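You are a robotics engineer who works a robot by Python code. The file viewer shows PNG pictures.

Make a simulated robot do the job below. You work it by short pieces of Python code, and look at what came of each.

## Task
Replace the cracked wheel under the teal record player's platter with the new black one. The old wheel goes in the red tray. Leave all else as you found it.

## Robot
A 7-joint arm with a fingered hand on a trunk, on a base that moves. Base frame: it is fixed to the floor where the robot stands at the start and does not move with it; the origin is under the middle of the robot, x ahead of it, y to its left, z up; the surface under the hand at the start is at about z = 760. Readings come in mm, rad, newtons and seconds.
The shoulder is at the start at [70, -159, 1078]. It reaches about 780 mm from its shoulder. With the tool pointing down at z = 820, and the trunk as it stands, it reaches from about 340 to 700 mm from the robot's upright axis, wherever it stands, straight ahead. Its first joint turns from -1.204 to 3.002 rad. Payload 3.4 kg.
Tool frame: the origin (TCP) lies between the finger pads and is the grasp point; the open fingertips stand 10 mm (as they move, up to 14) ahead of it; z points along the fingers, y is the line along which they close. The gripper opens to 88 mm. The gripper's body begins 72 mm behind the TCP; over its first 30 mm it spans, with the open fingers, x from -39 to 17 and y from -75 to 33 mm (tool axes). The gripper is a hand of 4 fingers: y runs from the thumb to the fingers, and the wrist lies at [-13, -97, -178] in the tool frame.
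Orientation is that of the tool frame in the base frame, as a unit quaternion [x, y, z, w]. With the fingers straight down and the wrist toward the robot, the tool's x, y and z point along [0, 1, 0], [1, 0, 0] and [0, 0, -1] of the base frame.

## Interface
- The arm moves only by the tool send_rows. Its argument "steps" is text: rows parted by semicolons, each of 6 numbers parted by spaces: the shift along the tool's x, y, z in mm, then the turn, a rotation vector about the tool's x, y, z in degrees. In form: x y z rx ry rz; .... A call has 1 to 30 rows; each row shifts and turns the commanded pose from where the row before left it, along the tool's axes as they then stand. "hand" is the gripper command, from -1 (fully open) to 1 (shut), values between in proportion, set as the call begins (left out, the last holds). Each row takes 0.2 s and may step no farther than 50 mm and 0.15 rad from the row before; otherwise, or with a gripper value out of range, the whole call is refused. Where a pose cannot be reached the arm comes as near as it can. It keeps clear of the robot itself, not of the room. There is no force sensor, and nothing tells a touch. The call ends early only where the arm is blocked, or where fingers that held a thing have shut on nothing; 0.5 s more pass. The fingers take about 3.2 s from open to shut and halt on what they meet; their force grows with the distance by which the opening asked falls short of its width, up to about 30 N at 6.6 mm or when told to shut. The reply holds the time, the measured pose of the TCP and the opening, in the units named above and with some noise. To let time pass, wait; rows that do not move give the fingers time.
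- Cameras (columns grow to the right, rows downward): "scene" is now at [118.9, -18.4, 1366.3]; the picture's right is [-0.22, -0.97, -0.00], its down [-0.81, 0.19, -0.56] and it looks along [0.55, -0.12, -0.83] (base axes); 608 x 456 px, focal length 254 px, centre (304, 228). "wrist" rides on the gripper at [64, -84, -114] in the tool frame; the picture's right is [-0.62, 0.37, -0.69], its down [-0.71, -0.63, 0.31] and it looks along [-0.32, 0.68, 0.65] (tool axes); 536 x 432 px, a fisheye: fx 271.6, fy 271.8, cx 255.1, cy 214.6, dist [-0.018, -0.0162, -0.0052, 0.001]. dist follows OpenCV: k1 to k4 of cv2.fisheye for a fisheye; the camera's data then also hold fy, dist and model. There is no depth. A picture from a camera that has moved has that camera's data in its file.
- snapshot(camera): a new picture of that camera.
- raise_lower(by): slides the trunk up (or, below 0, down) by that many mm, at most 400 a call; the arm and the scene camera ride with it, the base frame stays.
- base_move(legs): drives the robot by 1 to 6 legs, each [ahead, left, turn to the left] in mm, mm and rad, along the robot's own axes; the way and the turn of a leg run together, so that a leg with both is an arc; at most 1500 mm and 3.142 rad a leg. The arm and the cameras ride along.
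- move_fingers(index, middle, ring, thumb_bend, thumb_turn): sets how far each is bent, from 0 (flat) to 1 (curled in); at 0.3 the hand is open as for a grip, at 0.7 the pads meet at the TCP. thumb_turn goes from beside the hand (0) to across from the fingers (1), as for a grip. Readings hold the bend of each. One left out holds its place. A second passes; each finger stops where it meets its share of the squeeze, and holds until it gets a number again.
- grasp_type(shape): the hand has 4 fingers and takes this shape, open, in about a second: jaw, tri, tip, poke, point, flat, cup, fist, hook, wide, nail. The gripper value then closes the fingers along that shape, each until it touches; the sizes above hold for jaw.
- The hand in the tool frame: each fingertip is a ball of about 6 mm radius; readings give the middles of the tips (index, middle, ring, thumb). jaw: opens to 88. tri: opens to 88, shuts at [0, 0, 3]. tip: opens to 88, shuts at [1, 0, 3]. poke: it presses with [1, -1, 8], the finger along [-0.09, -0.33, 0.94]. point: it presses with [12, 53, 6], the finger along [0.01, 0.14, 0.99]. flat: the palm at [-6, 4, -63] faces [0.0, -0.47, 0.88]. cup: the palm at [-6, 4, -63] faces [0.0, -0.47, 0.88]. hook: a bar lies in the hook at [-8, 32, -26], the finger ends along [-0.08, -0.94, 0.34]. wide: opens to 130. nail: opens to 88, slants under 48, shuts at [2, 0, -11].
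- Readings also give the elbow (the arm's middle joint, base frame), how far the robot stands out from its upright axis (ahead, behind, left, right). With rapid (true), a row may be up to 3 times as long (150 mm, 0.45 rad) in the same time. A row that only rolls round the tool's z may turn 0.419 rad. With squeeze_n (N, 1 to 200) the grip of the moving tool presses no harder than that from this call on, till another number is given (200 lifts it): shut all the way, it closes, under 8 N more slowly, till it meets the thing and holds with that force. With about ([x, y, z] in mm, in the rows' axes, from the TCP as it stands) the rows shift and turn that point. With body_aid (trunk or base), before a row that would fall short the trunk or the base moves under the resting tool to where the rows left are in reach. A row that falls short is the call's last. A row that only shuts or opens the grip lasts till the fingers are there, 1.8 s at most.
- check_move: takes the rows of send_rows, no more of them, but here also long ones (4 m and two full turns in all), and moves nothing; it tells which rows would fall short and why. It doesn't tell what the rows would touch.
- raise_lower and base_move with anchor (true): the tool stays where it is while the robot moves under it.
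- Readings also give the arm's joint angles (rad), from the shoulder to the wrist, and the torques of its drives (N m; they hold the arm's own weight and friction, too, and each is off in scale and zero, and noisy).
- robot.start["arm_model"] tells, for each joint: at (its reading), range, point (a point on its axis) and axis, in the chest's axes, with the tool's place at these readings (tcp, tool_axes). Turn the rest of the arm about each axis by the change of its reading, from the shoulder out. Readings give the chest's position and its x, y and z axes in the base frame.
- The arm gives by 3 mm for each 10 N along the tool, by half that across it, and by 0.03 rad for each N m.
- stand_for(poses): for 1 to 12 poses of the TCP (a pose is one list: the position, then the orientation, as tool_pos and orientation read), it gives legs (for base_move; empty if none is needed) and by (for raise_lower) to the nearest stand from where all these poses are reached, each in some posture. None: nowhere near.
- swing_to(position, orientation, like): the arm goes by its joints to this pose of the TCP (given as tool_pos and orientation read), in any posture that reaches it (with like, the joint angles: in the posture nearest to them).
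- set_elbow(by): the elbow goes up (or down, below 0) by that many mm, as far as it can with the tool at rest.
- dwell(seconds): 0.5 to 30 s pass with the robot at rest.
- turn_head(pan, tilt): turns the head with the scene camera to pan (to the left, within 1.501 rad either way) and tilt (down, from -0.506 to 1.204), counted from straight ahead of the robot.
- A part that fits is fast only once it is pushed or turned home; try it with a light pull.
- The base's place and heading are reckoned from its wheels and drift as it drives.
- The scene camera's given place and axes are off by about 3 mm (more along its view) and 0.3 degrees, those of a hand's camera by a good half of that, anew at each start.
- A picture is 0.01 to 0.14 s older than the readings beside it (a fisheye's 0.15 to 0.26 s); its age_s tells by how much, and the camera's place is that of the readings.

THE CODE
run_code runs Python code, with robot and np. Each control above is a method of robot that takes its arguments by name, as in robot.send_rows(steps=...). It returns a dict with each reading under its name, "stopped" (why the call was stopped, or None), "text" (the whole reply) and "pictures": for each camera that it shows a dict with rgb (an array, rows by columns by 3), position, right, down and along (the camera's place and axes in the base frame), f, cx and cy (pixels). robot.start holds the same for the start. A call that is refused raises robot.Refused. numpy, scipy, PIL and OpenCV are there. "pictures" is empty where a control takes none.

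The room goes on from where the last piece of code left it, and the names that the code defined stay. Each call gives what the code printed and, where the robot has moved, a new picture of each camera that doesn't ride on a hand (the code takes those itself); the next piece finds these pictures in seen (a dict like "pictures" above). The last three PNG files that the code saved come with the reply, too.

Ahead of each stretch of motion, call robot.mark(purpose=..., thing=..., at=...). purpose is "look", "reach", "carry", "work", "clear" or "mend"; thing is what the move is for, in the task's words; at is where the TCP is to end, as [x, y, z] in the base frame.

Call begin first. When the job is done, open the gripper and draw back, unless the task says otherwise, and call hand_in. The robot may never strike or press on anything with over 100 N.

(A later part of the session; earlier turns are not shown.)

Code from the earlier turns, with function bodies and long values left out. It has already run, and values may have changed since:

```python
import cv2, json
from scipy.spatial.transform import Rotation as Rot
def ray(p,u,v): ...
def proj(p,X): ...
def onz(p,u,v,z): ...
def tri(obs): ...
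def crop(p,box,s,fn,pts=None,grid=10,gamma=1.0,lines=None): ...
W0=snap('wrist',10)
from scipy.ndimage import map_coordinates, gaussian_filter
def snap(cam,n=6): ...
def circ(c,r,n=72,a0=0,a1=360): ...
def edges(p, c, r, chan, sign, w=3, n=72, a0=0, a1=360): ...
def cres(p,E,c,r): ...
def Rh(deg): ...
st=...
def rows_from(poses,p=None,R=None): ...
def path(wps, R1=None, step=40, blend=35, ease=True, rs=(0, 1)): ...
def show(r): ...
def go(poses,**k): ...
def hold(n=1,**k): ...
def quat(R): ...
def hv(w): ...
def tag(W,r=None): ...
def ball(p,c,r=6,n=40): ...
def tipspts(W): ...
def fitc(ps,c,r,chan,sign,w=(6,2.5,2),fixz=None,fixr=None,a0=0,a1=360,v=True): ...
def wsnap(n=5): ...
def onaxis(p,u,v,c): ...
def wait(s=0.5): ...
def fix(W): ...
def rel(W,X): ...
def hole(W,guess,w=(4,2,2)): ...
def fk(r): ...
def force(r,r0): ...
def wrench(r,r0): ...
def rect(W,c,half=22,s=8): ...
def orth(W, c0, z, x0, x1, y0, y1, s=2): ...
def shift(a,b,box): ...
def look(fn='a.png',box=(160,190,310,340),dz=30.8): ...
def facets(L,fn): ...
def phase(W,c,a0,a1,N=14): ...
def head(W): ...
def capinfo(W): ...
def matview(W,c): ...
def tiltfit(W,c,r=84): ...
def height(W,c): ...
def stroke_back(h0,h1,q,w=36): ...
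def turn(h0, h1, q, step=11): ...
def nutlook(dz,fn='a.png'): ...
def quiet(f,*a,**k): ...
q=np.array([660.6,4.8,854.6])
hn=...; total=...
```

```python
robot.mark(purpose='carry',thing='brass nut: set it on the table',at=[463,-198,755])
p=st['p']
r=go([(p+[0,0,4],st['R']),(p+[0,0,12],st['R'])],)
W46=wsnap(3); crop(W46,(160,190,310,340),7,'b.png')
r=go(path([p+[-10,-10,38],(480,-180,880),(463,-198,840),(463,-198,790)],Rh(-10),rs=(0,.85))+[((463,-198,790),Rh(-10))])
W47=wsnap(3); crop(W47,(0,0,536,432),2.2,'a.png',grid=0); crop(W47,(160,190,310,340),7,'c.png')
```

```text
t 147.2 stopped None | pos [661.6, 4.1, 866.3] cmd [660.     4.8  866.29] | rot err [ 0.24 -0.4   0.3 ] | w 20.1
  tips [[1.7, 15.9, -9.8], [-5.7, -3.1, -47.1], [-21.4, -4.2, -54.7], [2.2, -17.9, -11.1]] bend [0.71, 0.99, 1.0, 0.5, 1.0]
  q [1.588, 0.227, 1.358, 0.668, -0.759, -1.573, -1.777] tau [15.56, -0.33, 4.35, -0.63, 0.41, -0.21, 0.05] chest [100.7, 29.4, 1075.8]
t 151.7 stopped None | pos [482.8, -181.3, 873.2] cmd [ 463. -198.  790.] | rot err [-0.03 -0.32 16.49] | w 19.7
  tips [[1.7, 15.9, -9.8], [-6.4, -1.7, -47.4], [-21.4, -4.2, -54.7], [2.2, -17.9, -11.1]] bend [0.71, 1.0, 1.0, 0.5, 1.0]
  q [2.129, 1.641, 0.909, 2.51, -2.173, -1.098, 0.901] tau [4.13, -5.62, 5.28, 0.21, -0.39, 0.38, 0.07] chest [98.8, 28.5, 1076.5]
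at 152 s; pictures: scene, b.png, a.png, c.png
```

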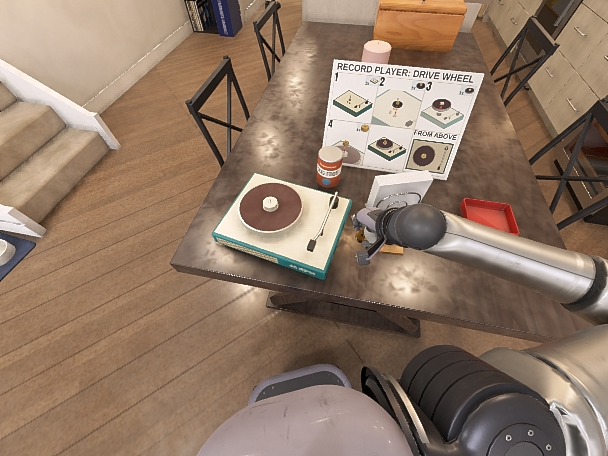

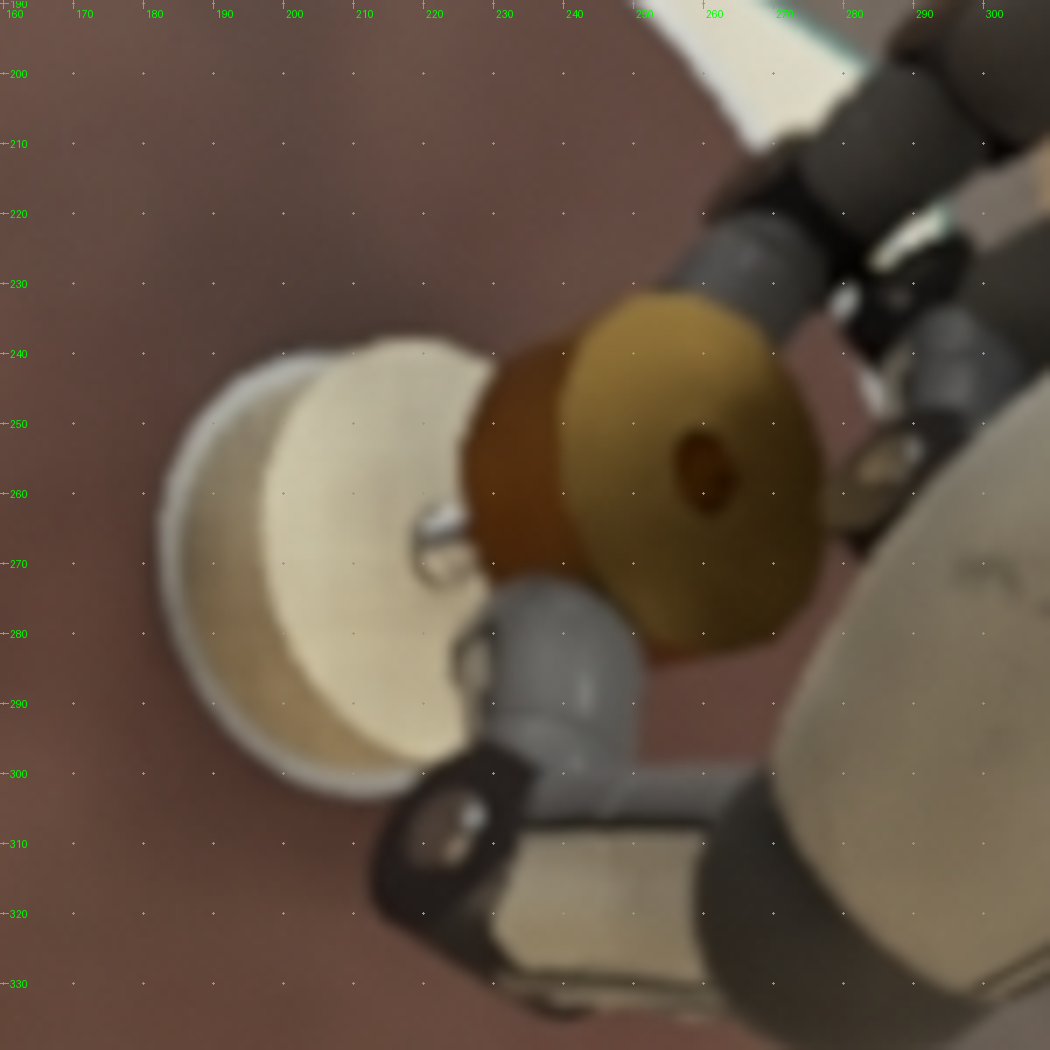

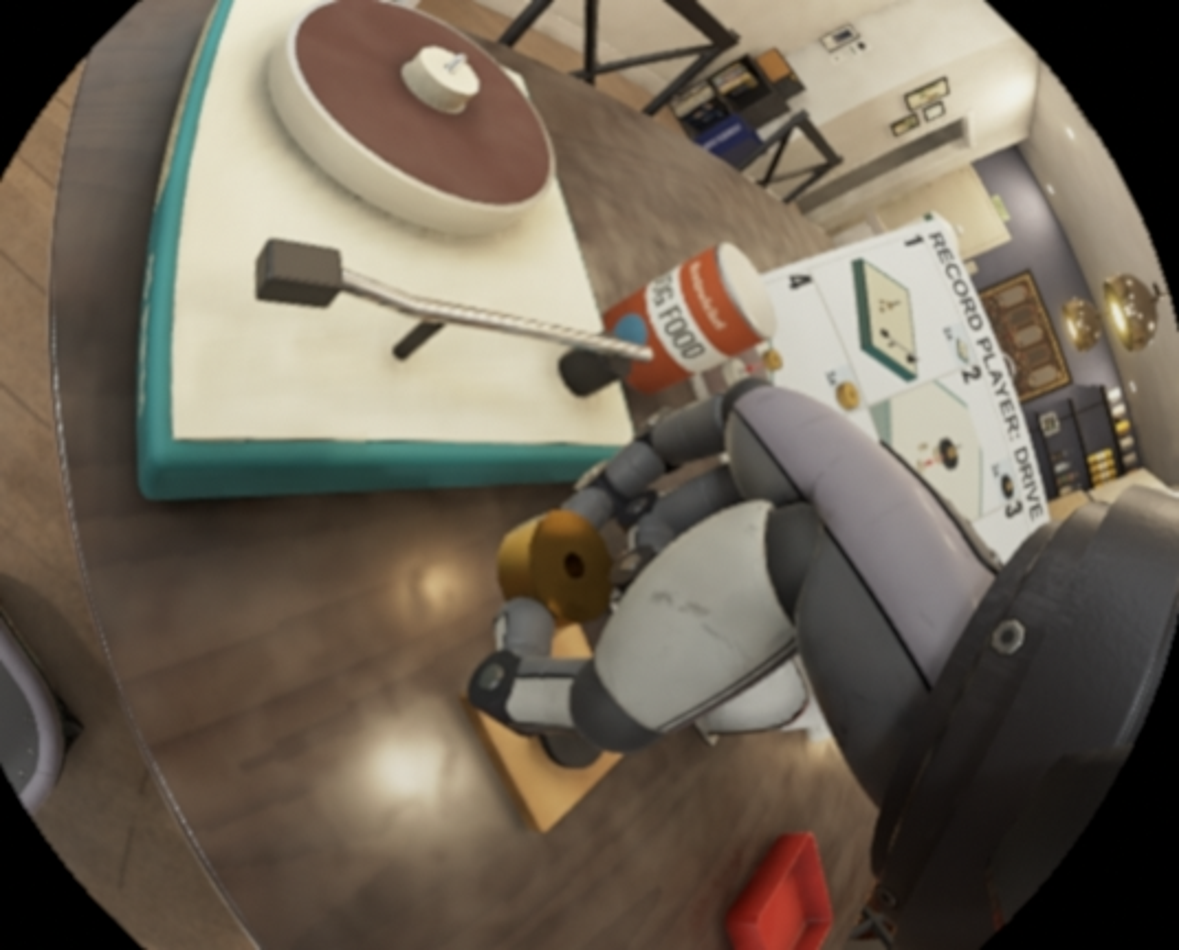

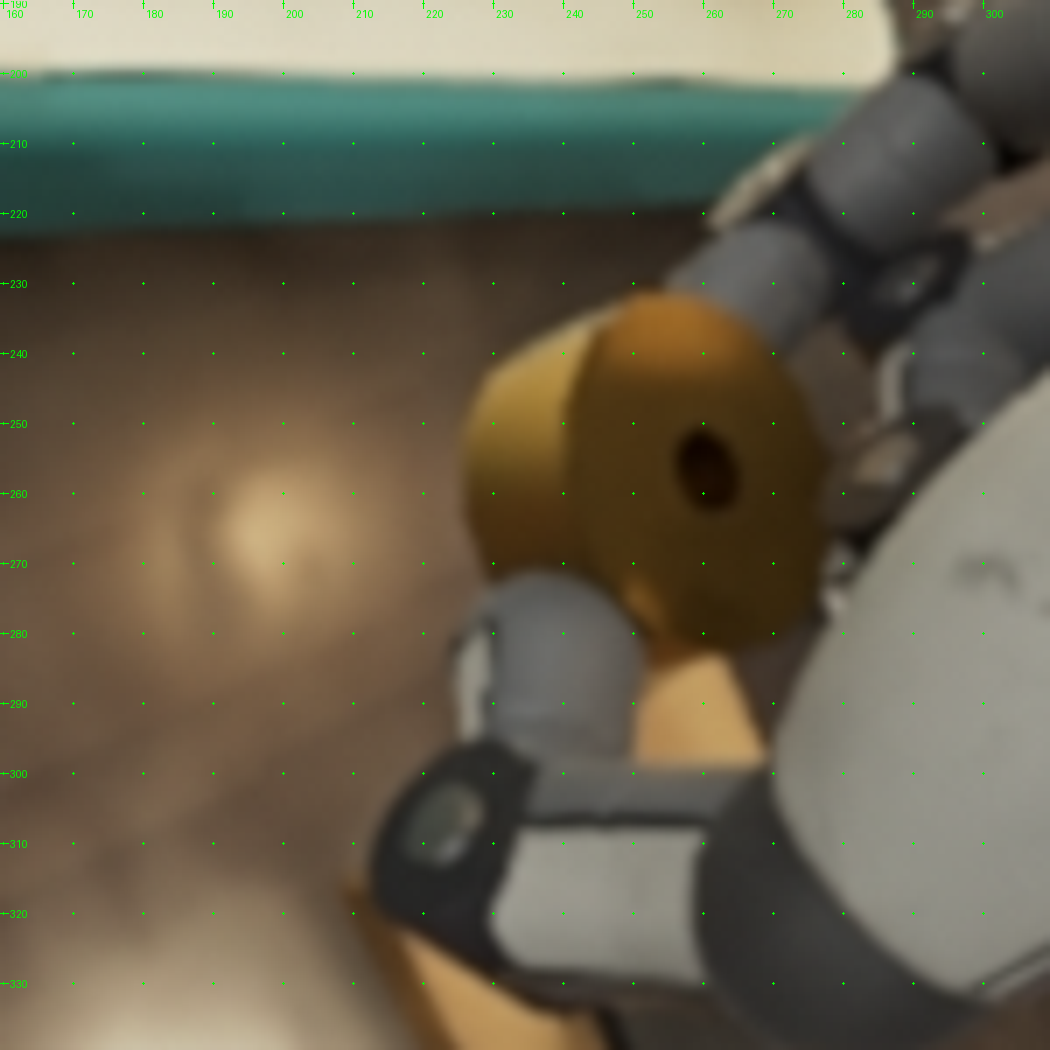

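```python
print(r['text'])
st['p']=np.array(r['tool_pos'],float)-[0,0,.5]; st['R']=Rh(head({'tR':Rot.from_quat(r['orientation']).as_matrix()}))
print(st['p'],head({'tR':st['R']}))
_go=go
def go(poses,**k):
    t=robot.check_move(steps=rows_from(poses))['text']
    if not t.startswith('every'): raise RuntimeError(t)
    r=_go(poses,**k)
    if 'short' in r['text']: print(r['text']); raise RuntimeError('short')
    return r
for x,y,h in ((490,-197,6),(485,-195,6),(480,-195,10),(470,-195,15),(510,-200,0),(520,-205,-10)):
    print(x,y,h,robot.check_move(steps=rows_from(path([(x,y,830),(x,y,755)],Rh(h),step=20)))['text'][:200])
for pos,h in (((430,-460,790),0),((430,-460,880),0),((440,-450,790),-20),((521,-290,790),0),((521,-290,860),0),((520,-600,785),-30)):
    print(pos,h,robot.check_move(steps=rows_from([((560,-200,900),Rh(0)),(pos,Rh(h))]))['text'][:200].split('\n')[0])
S7=snap('scene',6)
crop(W47,(170,5,235,65),16,'a.png')
```

```text
time_s: 151.7
tool_pos: [482.8, -181.3, 873.2]
orientation: [0.666, 0.746, 0.002, 0.002]
width: 19.7
shape: nail
bend: [0.71, 1.0, 1.0, 0.5, 1.0]
fingertips: [[1.7, 15.9, -9.8], [-6.4, -1.7, -47.4], [-21.4, -4.2, -54.7], [2.2, -17.9, -11.1]]
joint angles: [2.129, 1.641, 0.909, 2.51, -2.173, -1.098, 0.901]
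joint torques: [4.13, -5.62, 5.28, 0.21, -0.39, 0.38, 0.07]
elbow: [181.4, -411.7, 1062.8]
out of reach, approached as far as the arm can: row 17 (row 17: joint 4 at its end (1 is at the shoulder); short by 18.0 mm and 0.14 rad)
joints allow a turn about the tool's z of: [0.0, -3.84]
trunk travel left (down, up): [-700.0, 140.0]
robot x, y, heading: [98.7, 30.3, -0.002]
stands out: [434.0, 233.0, 252.0, 507.0]
chest position: [98.8, 28.5, 1076.5]
chest axes: [[1.0, 0.0003, -0.0001], [-0.0003, 1.0, 0.0016], [0.0001, -0.0016, 1.0]]
head pan, tilt: [-0.225, 0.976]
[ 482.8 -181.3  872.7] 6.485557725251737
490 -197 6 every row is in reach
fingertips at the last pose, as now bent (base frame): [[506.0, -192.0, 766.0], [489.0, -203.0, 804.0], [488.0, -217.0, 810.0], [472.0, -196.0, 767.0]]
485 -195 6 every row is in reach
fingertips at the last pose, as now bent (base frame): [[501.0, -190.0, 766.0], [484.0, -201.0, 804.0], [483.0, -215.0, 810.0], [467.0, -193.0, 767.0]]
480 -195 10 every row is in reach
fingertips at the last pose, as now bent (base frame): [[496.0, -189.0, 766.0], [480.0, -201.0, 804.0], [480.0, -215.0, 810.0], [462.0, -195.0, 767.0]]
470 -195 15 every row is in reach
fingertips at the last pose, as now bent (base frame): [[485.0, -187.0, 766.0], [470.0, -201.0, 804.0], [472.0, -215.0, 810.0], [453.0, -196.0, 767.0]]
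510 -200 0 every row is in reach
fingertips at the last pose, as now bent (base frame): [[526.0, -197.0, 766.0], [508.0, -206.0, 804.0], [506.0, -220.0, 810.0], [492.0, -197.0, 767.0]]
520 -205 -10 every row is in reach
fingertips at the last pose, as now bent (base frame): [[536.0, -204.0, 766.0], [517.0, -210.0, 804.0], [513.0, -224.0, 810.0], [503.0, -198.0, 767.0]]
(430, -460, 790) 0 every row is in reach
(430, -460, 880) 0 every row is in reach
(440, -450, 790) -20 every row is in reach
(521, -290, 790) 0 every row is in reach
(521, -290, 860) 0 every row is in reach
(520, -600, 785) -30 every row is in reach
at 152 s; pictures: scene, a.png
```

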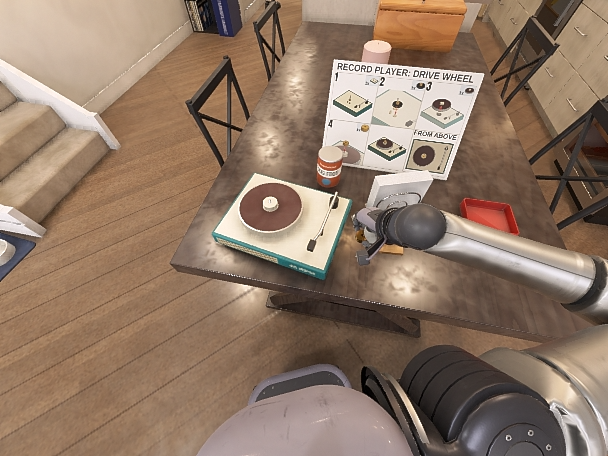

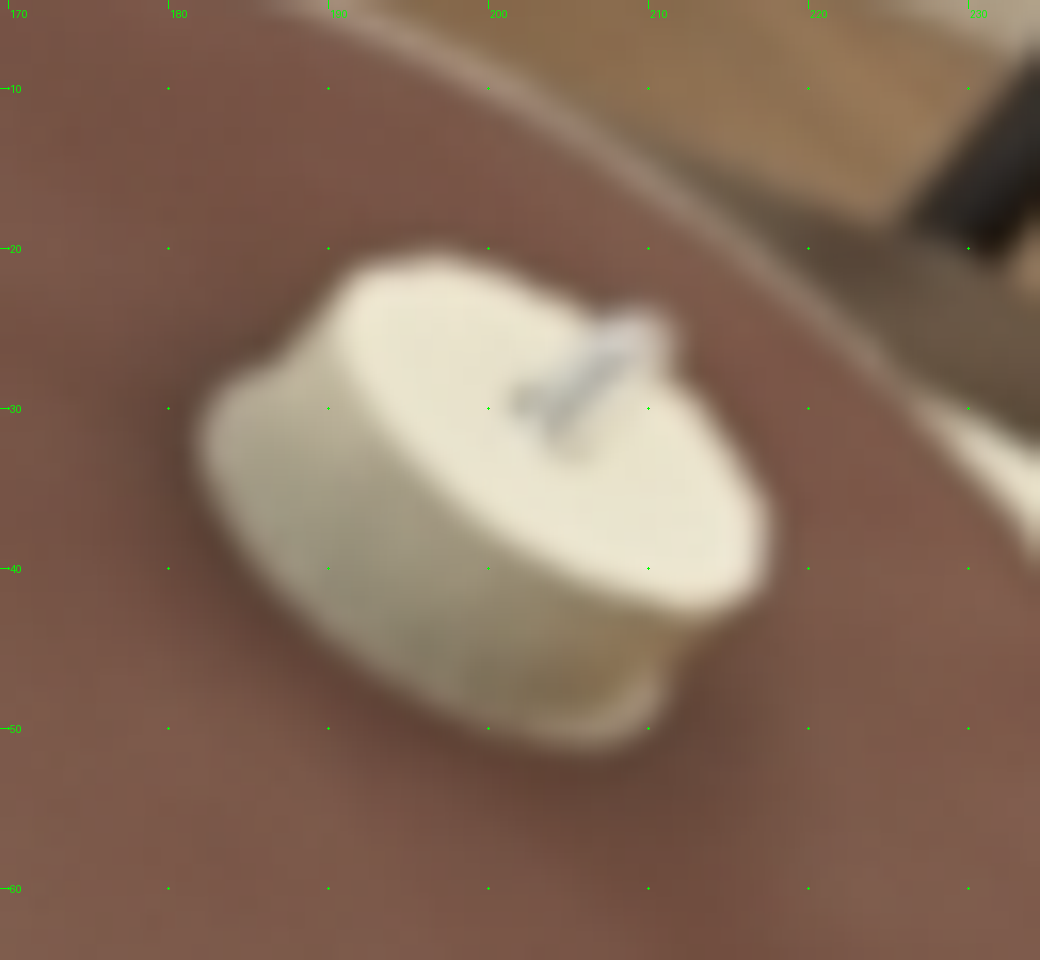

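```python
robot.mark(purpose='carry',thing='brass nut: set it on the table',at=[486,-196,755])
r=go(path([(486,-196,830),(486,-196,772)],Rh(6),step=28)+[((486,-196,772),Rh(6))])
W48=wsnap(3); r_free=r
crop(W48,(0,0,536,432),2.2,'a.png',grid=0)
def ortho(W,z,x0,x1,y0,y1,s=2):
    X,Y=np.meshgrid(np.arange(x1,x0,-1/s),np.arange(y1,y0,-1/s),indexing='ij')
    uv=proj(W,np.c_[X.ravel(),Y.ravel(),np.full(X.size,z)])
    return cv2.remap(W['rgb'].astype('f4'),uv[:,0].reshape(X.shape).astype('f4'),uv[:,1].reshape(X.shape).astype('f4'),cv2.INTER_CUBIC)
def sweep(A,B,box,zs):
    out=[]
    for z in zs:
        f=lambda W:(lambda g:np.clip(gaussian_filter(g,2)/gaussian_filter(g,7)-1,-.03,.03)[12:-12,12:-12].ravel())(ortho(W,z,*box).mean(2))
        out.append(np.corrcoef(f(A),f(B))[0,1])
    i=int(np.argmax(out)); return zs[i],round(out[i],2)
zs=np.arange(745,772,.5)
for box in ((420,475,-200,-140),(400,450,-270,-190)):
    print(sweep(W47,W48,box,zs),sweep(W0,W48,box,zs),sweep(W0,W47,box,zs))
```

```text
t 153.4 stopped None | pos [487.4, -195.9, 772.3] cmd [ 486. -196.  772.] | rot err [-0.15 -0.17 -0.16] | w 20.8
  tips [[1.7, 15.9, -9.8], [-6.7, -2.1, -47.1], [-21.4, -4.2, -54.7], [1.7, -17.9, -11.3]] bend [0.71, 0.99, 1.0, 0.5, 1.0]
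  q [1.944, 1.541, 0.674, 2.365, -2.581, -0.822, 1.136] tau [4.87, -4.35, 5.0, 1.25, -0.39, 0.25, 0.03] chest [98.9, 28.5, 1076.5]
(np.float64(748.0), np.float64(0.61)) (np.float64(762.0), np.float64(0.28)) (np.float64(760.5), np.float64(0.21))
(np.float64(746.0), np.float64(0.12)) (np.float64(758.0), np.float64(0.04)) (np.float64(760.0), np.float64(0.14))
at 153 s; pictures: scene, a.png
```

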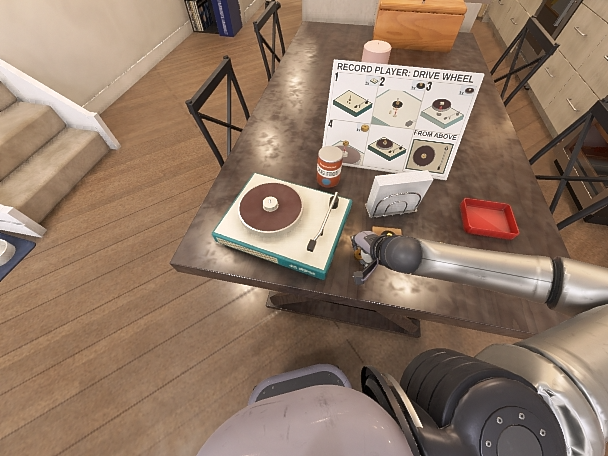

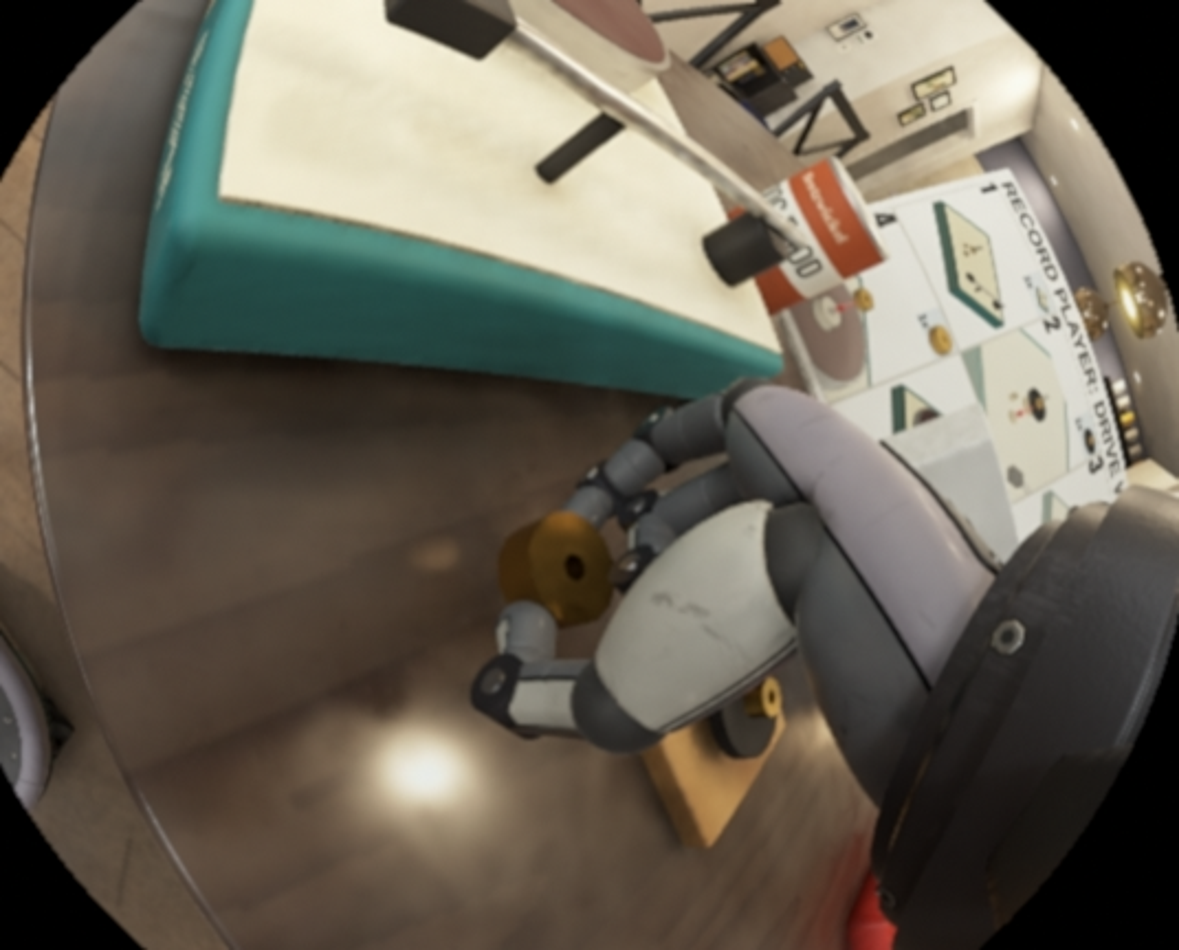

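```python
r=go([((486,-196,z),Rh(6)) for z in (766,760,756,754,754)])
print(wrench(r,r_free),fk(r)[0],fk(r_free)[0])
W49=wsnap(3); crop(W49,(160,190,310,340),7,'a.png'); print(W48['given'],W49['given'])
```

```text
t 155.0 stopped None | pos [487.1, -194.4, 756.1] cmd [ 486. -196.  754.] | rot err [ 0.02 -0.32 -0.09] | w 20.5
  tips [[1.7, 15.9, -9.8], [-6.8, -1.3, -48.5], [-21.1, -3.4, -55.3], [1.7, -17.7, -11.9]] bend [0.71, 1.0, 1.0, 0.5, 1.0]
  q [1.902, 1.494, 0.646, 2.332, -2.669, -0.78, 1.223] tau [4.11, -3.08, 3.99, 1.04, -0.2, -0.09, -0.09] chest [98.3, 28.8, 1076.6]
[-2.29 -1.55 -0.58  0.06] [ 486.83 -192.39  756.47] [ 486.95 -192.92  772.95]
[ 399.1 -139.9  887.1] [ 397.3 -138.2  871.6]
at 155 s; pictures: scene, a.png
```

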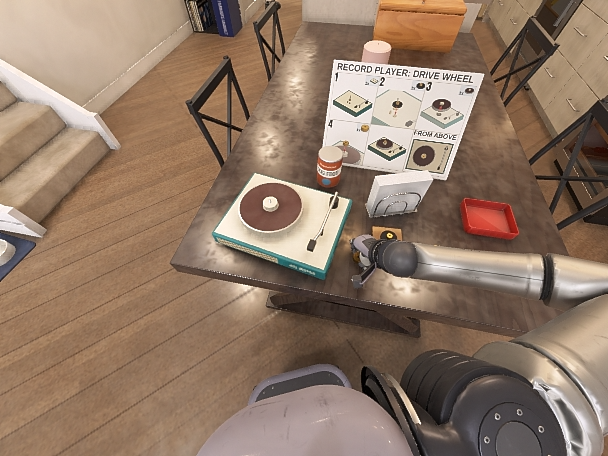

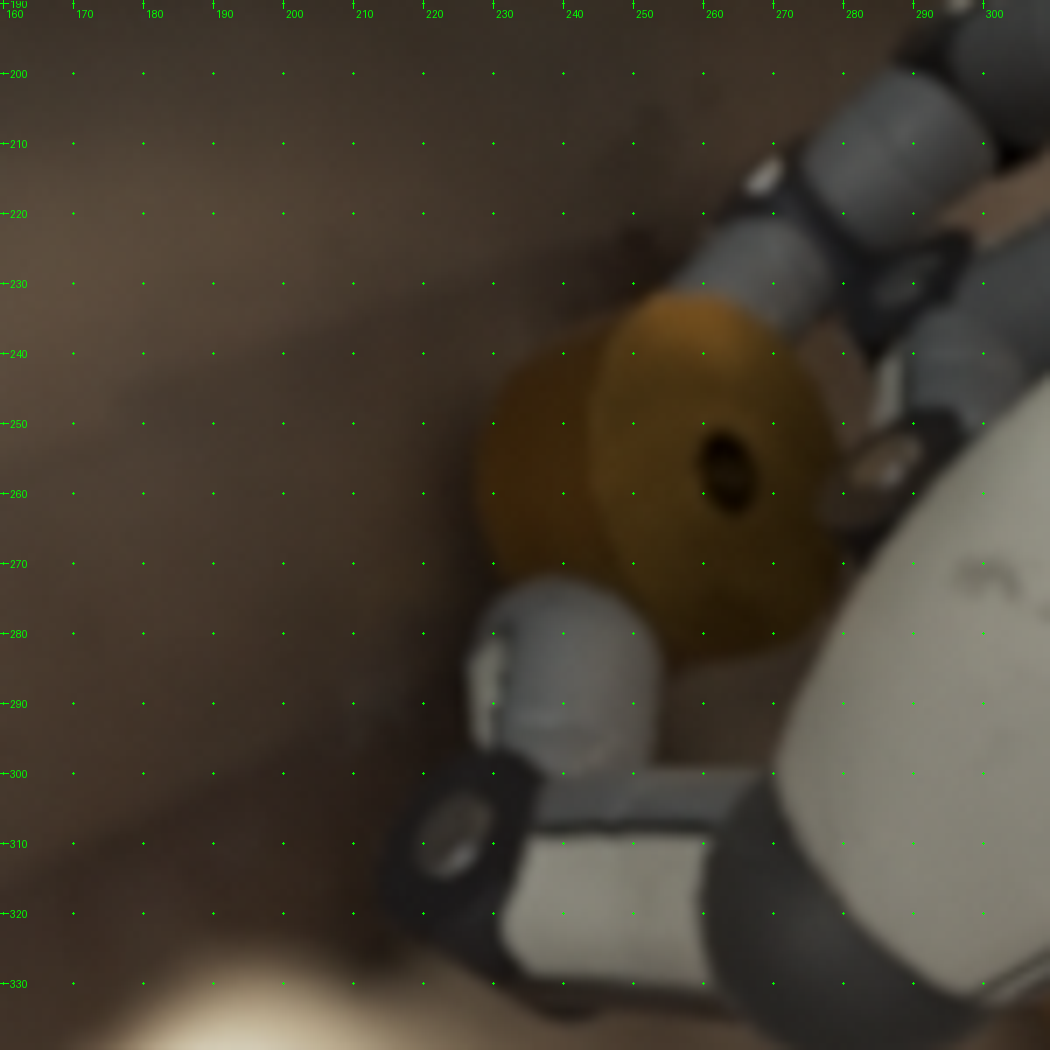

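```python
robot.mark(purpose='clear',thing='brass nut',at=[486,-196,790])
r=go([((486,-196,755.2),Rh(6))]*2+[((486,-196,757),Rh(6)),((486,-196,766),Rh(6))],hand=hv(40),squeeze_n=200)
W50=wsnap(3); crop(W50,(160,190,310,340),7,'b.png')
robot.mark(purpose='reach',thing='platter',at=[660.4,5,880])
r=go(path([(494,-192,885),(640,-15,895),(660,4.6,880)],Rh(0),step=45,blend=45))
r=robot.grasp_type(shape='tri'); st['r']=r; show(r); r_free=r
W51=look(dz=14.8)
```

```text
t 156.5 stopped None | pos [485.6, -194.1, 765.9] cmd [ 486. -196.  766.] | rot err [-0.07 -0.25 -0.09] | w 40.3
  tips [[1.4, 26.0, -9.4], [-6.8, -3.4, -40.6], [-20.9, -5.6, -47.0], [0.3, -27.3, -11.9]] bend [0.59, 0.93, 0.95, 0.38, 1.0]
  q [1.932, 1.525, 0.658, 2.356, -2.616, -0.808, 1.169] tau [5.49, -3.32, 5.11, 1.71, -0.2, 0.22, -0.03] chest [98.9, 28.5, 1076.5]
t 159.4 stopped None | pos [661.0, 4.4, 880.6] cmd [660.    4.6 880. ] | rot err [ 0.08  0.08 -0.16] | w 40.5
  tips [[1.4, 26.0, -9.4], [-6.8, -3.4, -40.6], [-20.9, -5.6, -47.0], [0.3, -27.3, -11.9]] bend [0.6, 0.93, 0.95, 0.38, 1.0]
  q [1.895, 0.513, 1.11, 1.731, -2.004, -1.038, 1.408] tau [12.27, -1.4, 6.52, -1.88, -0.33, -0.01, 0.04] chest [100.0, 28.2, 1076.9]
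t 160.3 stopped None | pos [661.2, 4.6, 880.8] cmd [660.    4.6 880. ] | rot err [ 0.08  0.08 -0.32] | w 80.7
  tips [[7.5, 49.3, 2.0], [-8.3, 46.5, 4.0], [-20.9, -5.6, -47.0], [0.9, -49.2, 2.1]] bend [0.31, 0.33, 0.95, 0.3, 0.98]
  q [1.897, 0.513, 1.11, 1.731, -2.002, -1.04, 1.408] tau [12.43, -0.78, 6.15, -1.62, -0.4, 0.06, 0.0] chest [100.1, 28.3, 1076.9]
fit [660.04   4.04 833.33] 84 med res 0.1 71
rel [-0.63 -1.06 47.48] base [ -1.16  -0.56 -47.47] wrench [0. 0. 0. 0.]
at 161 s; pictures: scene, b.png, a.png
```

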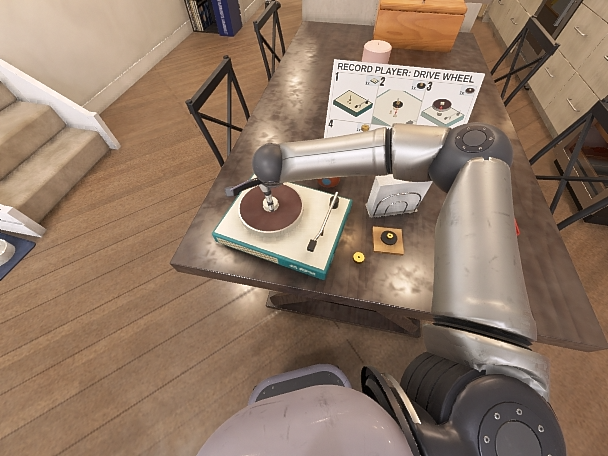

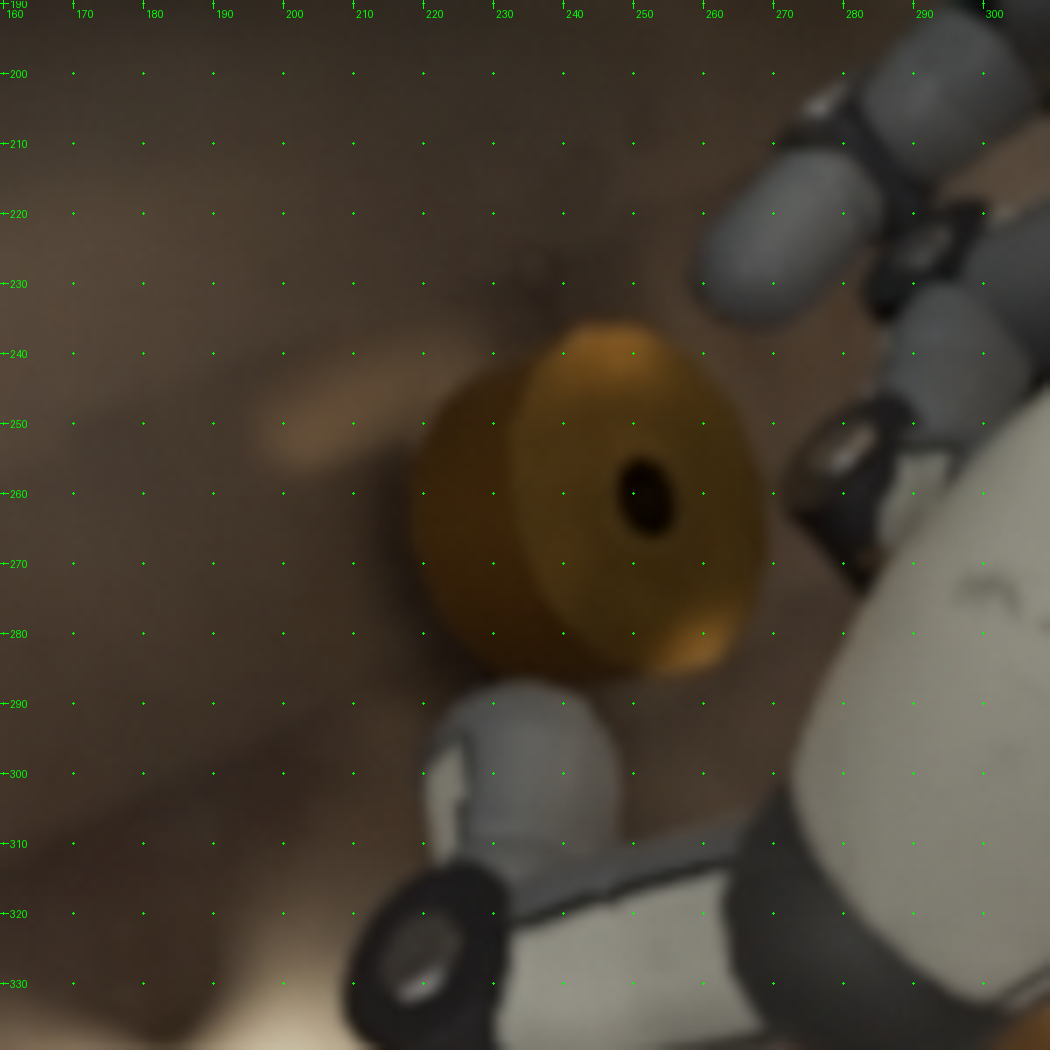

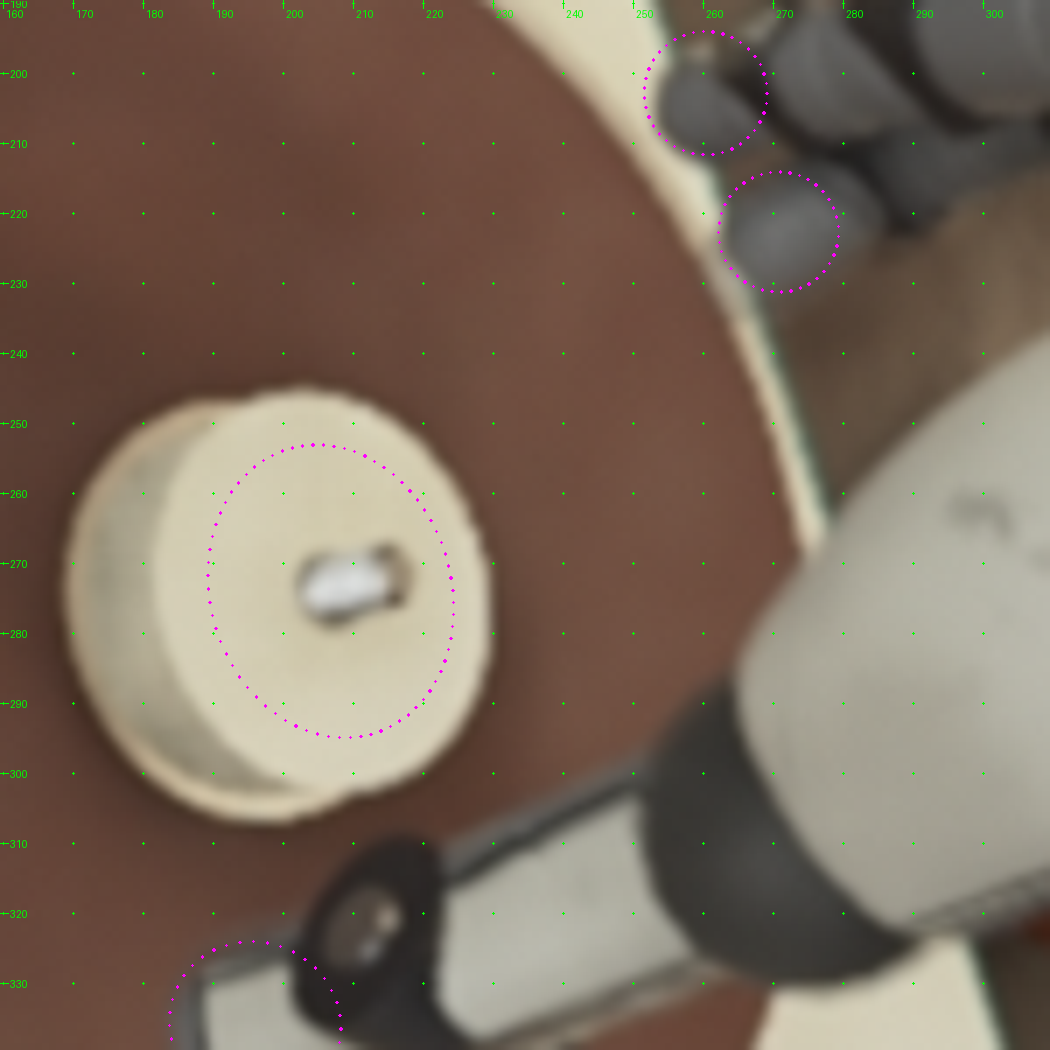

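```python
c=W51['mat']; print('spindle top',onaxis(W51,214.3,271.6,c)-c)
fitc([W51],c+[0,0,14],19.5,[0,1,0],-1,w=(3,2),fixz=c[2]+14)
robot.mark(purpose='reach',thing='platter',at=[660,4.5,844])
q=np.array([659.0,4.2,843.0])
r=go(path([q],step=10)+[(q,Rh(0))],hand=hv(48)); r_free=r
W52=look(dz=14)
```

```text
spindle top [ 0.21  0.26 22.67]
fit [660.18   4.07 847.33] 19.25 med res 0.1 72
t 162.6 stopped None | pos [660.8, 4.0, 843.9] cmd [659.    4.2 843. ] | rot err [ 0.    0.   -0.32] | w 49.1
  tips [[7.0, 29.5, 3.2], [-8.4, 30.2, 3.4], [-20.9, -5.6, -47.0], [0.2, -30.7, 2.7]] bend [0.48, 0.48, 0.95, 0.46, 1.0]
  q [1.82, 0.503, 1.086, 1.721, -2.096, -1.007, 1.468] tau [12.03, -1.0, 5.83, -1.42, -0.34, 0.02, 0.02] chest [99.9, 28.3, 1076.8]
fit [660.5    3.9  833.53] 84 med res 0.1 68
rel [-0.11 -0.27 10.37] base [ -0.3   -0.1  -10.37] wrench [0. 0. 0. 0.]
at 163 s; pictures: scene, a.png
```

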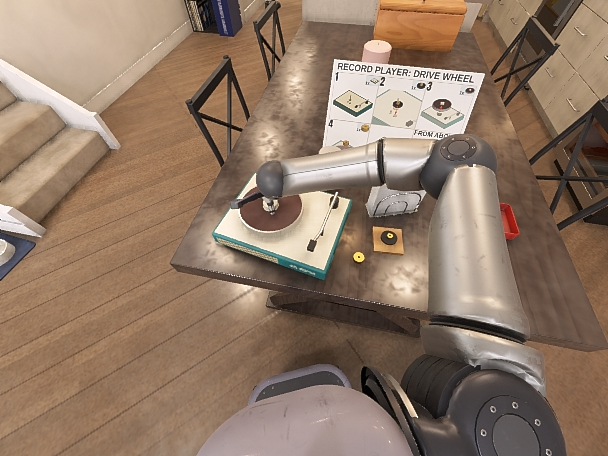

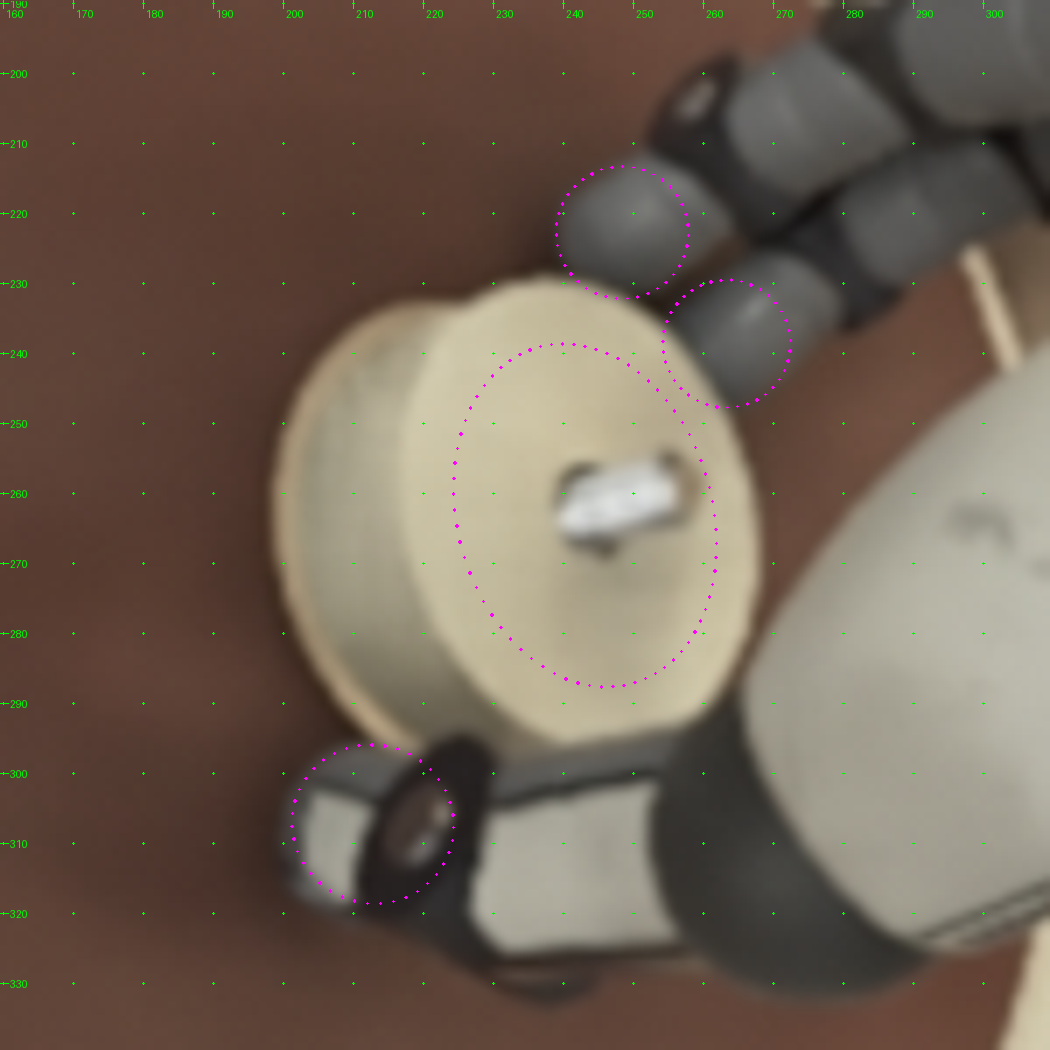

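```python
r=hold(1,hand=1,squeeze_n=17)
W53=look('b.png',dz=14)
robot.mark(purpose='carry',thing='platter: lift it off the spindle',at=[660,4.5,905])
r=go([(q+[0,0,z],Rh(0)) for z in (2,5,8,8)])
def plook(fn='a.png',g=(0,0,10.5),box=(160,190,310,340),s=7):
    W=wsnap(3); c,_=fitc([W],W['tp']+W['tR']@np.array(g),84,[0,1,0],1,w=(6,2,2),fixr=84,v=False); W['mat']=c
    c2,t,e=tiltfit(W,c); W['c2']=c2;W['tilt']=t
    print('>> mat',c2,'tilt',t,e,'rel',rel(W,c2),'wrench',wrench(st['r'],r_free))
    crop(W,box,s,fn); return W
W54=plook()
```

```text
t 165.1 stopped None | pos [660.9, 4.3, 843.7] cmd [659.    4.2 843. ] | rot err [ 0.08  0.08 -0.32] | w 27.9
  tips [[8.4, 20.2, 3.0], [-7.1, 20.0, 3.4], [-20.8, -4.2, -54.4], [-0.4, -21.5, 1.9]] bend [0.57, 0.58, 1.0, 0.56, 1.0]
  q [1.82, 0.503, 1.086, 1.721, -2.096, -1.005, 1.468] tau [11.56, -0.07, 5.17, -1.1, -0.07, -0.27, -0.1] chest [100.1, 28.6, 1076.8]
fit [660.49   3.88 833.67] 84 med res 0.1 67
rel [-0.44 -0.38 10.03] base [ -0.41  -0.42 -10.03] wrench [-2.11 -1.62 -0.05  0.05]
t 166.2 stopped None | pos [660.4, 4.2, 850.7] cmd [659.    4.2 851. ] | rot err [-0.08  0.24 -0.32] | w 27.5
  tips [[7.1, 19.7, 3.2], [-8.3, 18.9, 3.0], [-21.5, -2.8, -54.9], [1.2, -22.8, 3.3]] bend [0.57, 0.58, 1.0, 0.56, 1.0]
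  q [1.834, 0.506, 1.089, 1.726, -2.08, -1.012, 1.459] tau [14.99, 0.28, 7.32, -2.06, -0.66, -0.26, -0.06] chest [100.7, 28.5, 1076.1]
>> mat [659.98   3.76 840.22] tilt [ 0.25 -0.3 ] 0.08 rel [-0.47 -0.37 10.48] wrench [-1.66 -2.23  6.56  0.05]
at 166 s; pictures: scene, b.png, a.png
```

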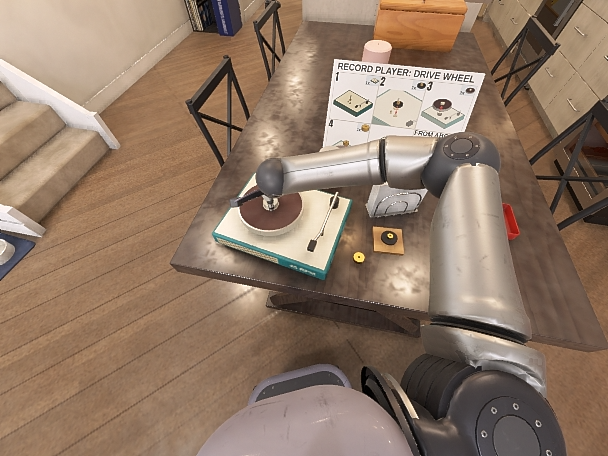

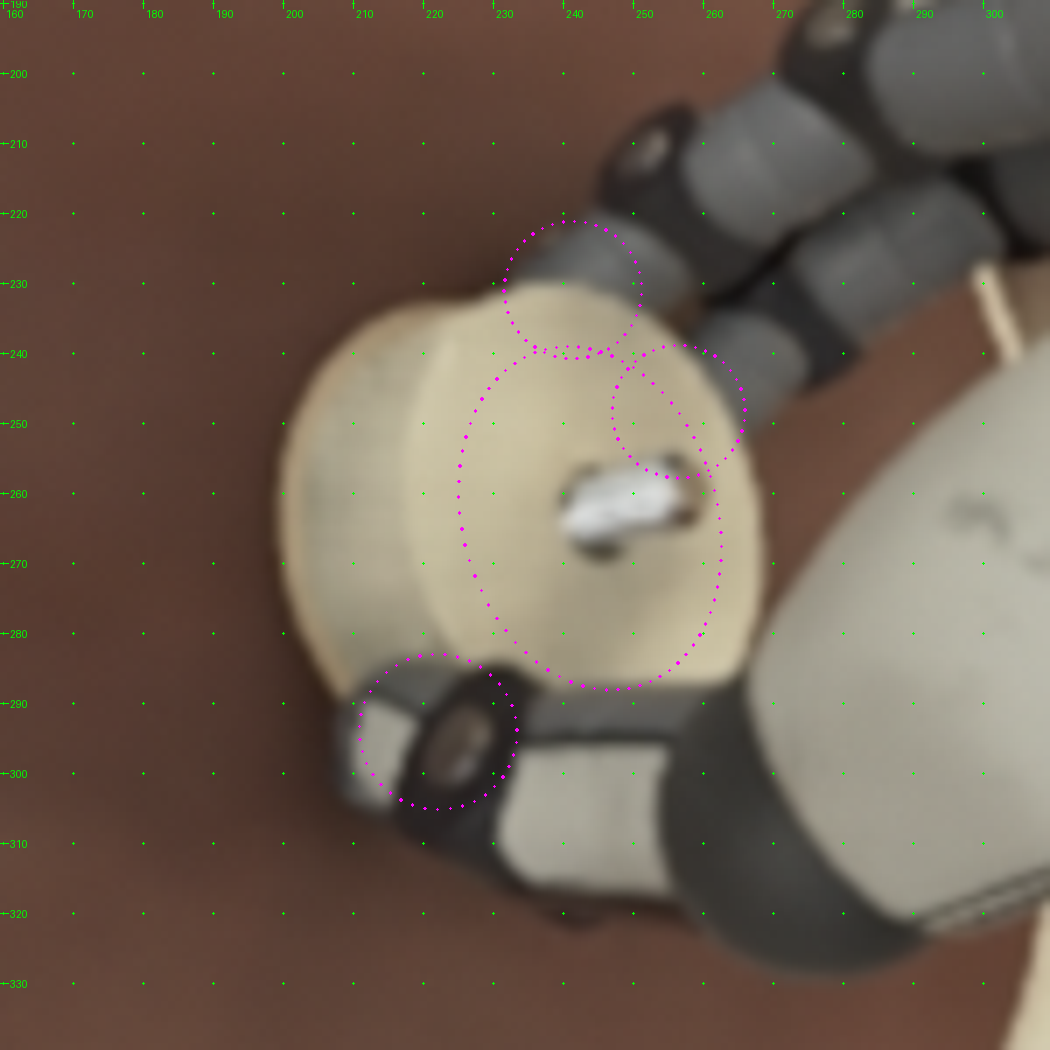

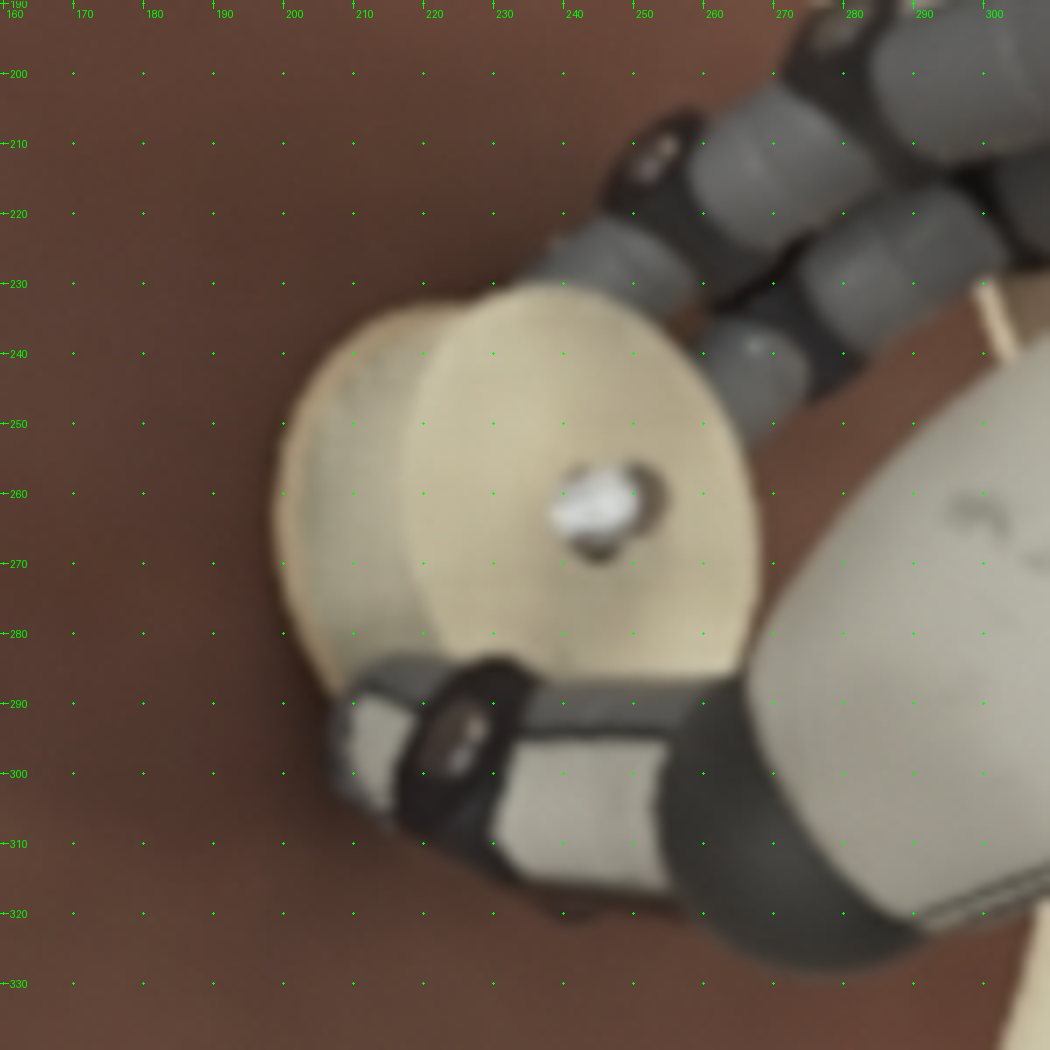

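```python
q=np.array([659.3,4.6,843.0])
r=go([(q+[0,0,z],Rh(0)) for z in (12,17,23,30,38,47,57,65,68)])
W55=plook(box=(0,0,536,432),s=2)
S8=snap('scene',4); crop(S8,(205,140,360,285),7,'b.png')
```

```text
t 168.4 stopped None | pos [660.2, 2.9, 910.7] cmd [659.3   4.6 911. ] | rot err [ 0.08  0.08 -0.32] | w 27.1
  tips [[7.1, 19.7, 3.2], [-8.3, 18.9, 3.0], [-21.5, -2.8, -54.9], [-0.6, -21.4, 2.4]] bend [0.57, 0.58, 1.0, 0.56, 1.0]
  q [1.96, 0.525, 1.129, 1.742, -1.927, -1.07, 1.365] tau [14.41, -0.51, 7.72, -2.22, -0.59, 0.1, -0.01] chest [100.6, 28.1, 1076.2]
>> mat [659.78   1.56 900.24] tilt [ 0.41 -0.19] 0.08 rel [-1.35 -0.37 10.46] wrench [-0.93 -0.45  5.54  0.03]
at 168 s; pictures: scene, a.png, b.png
```

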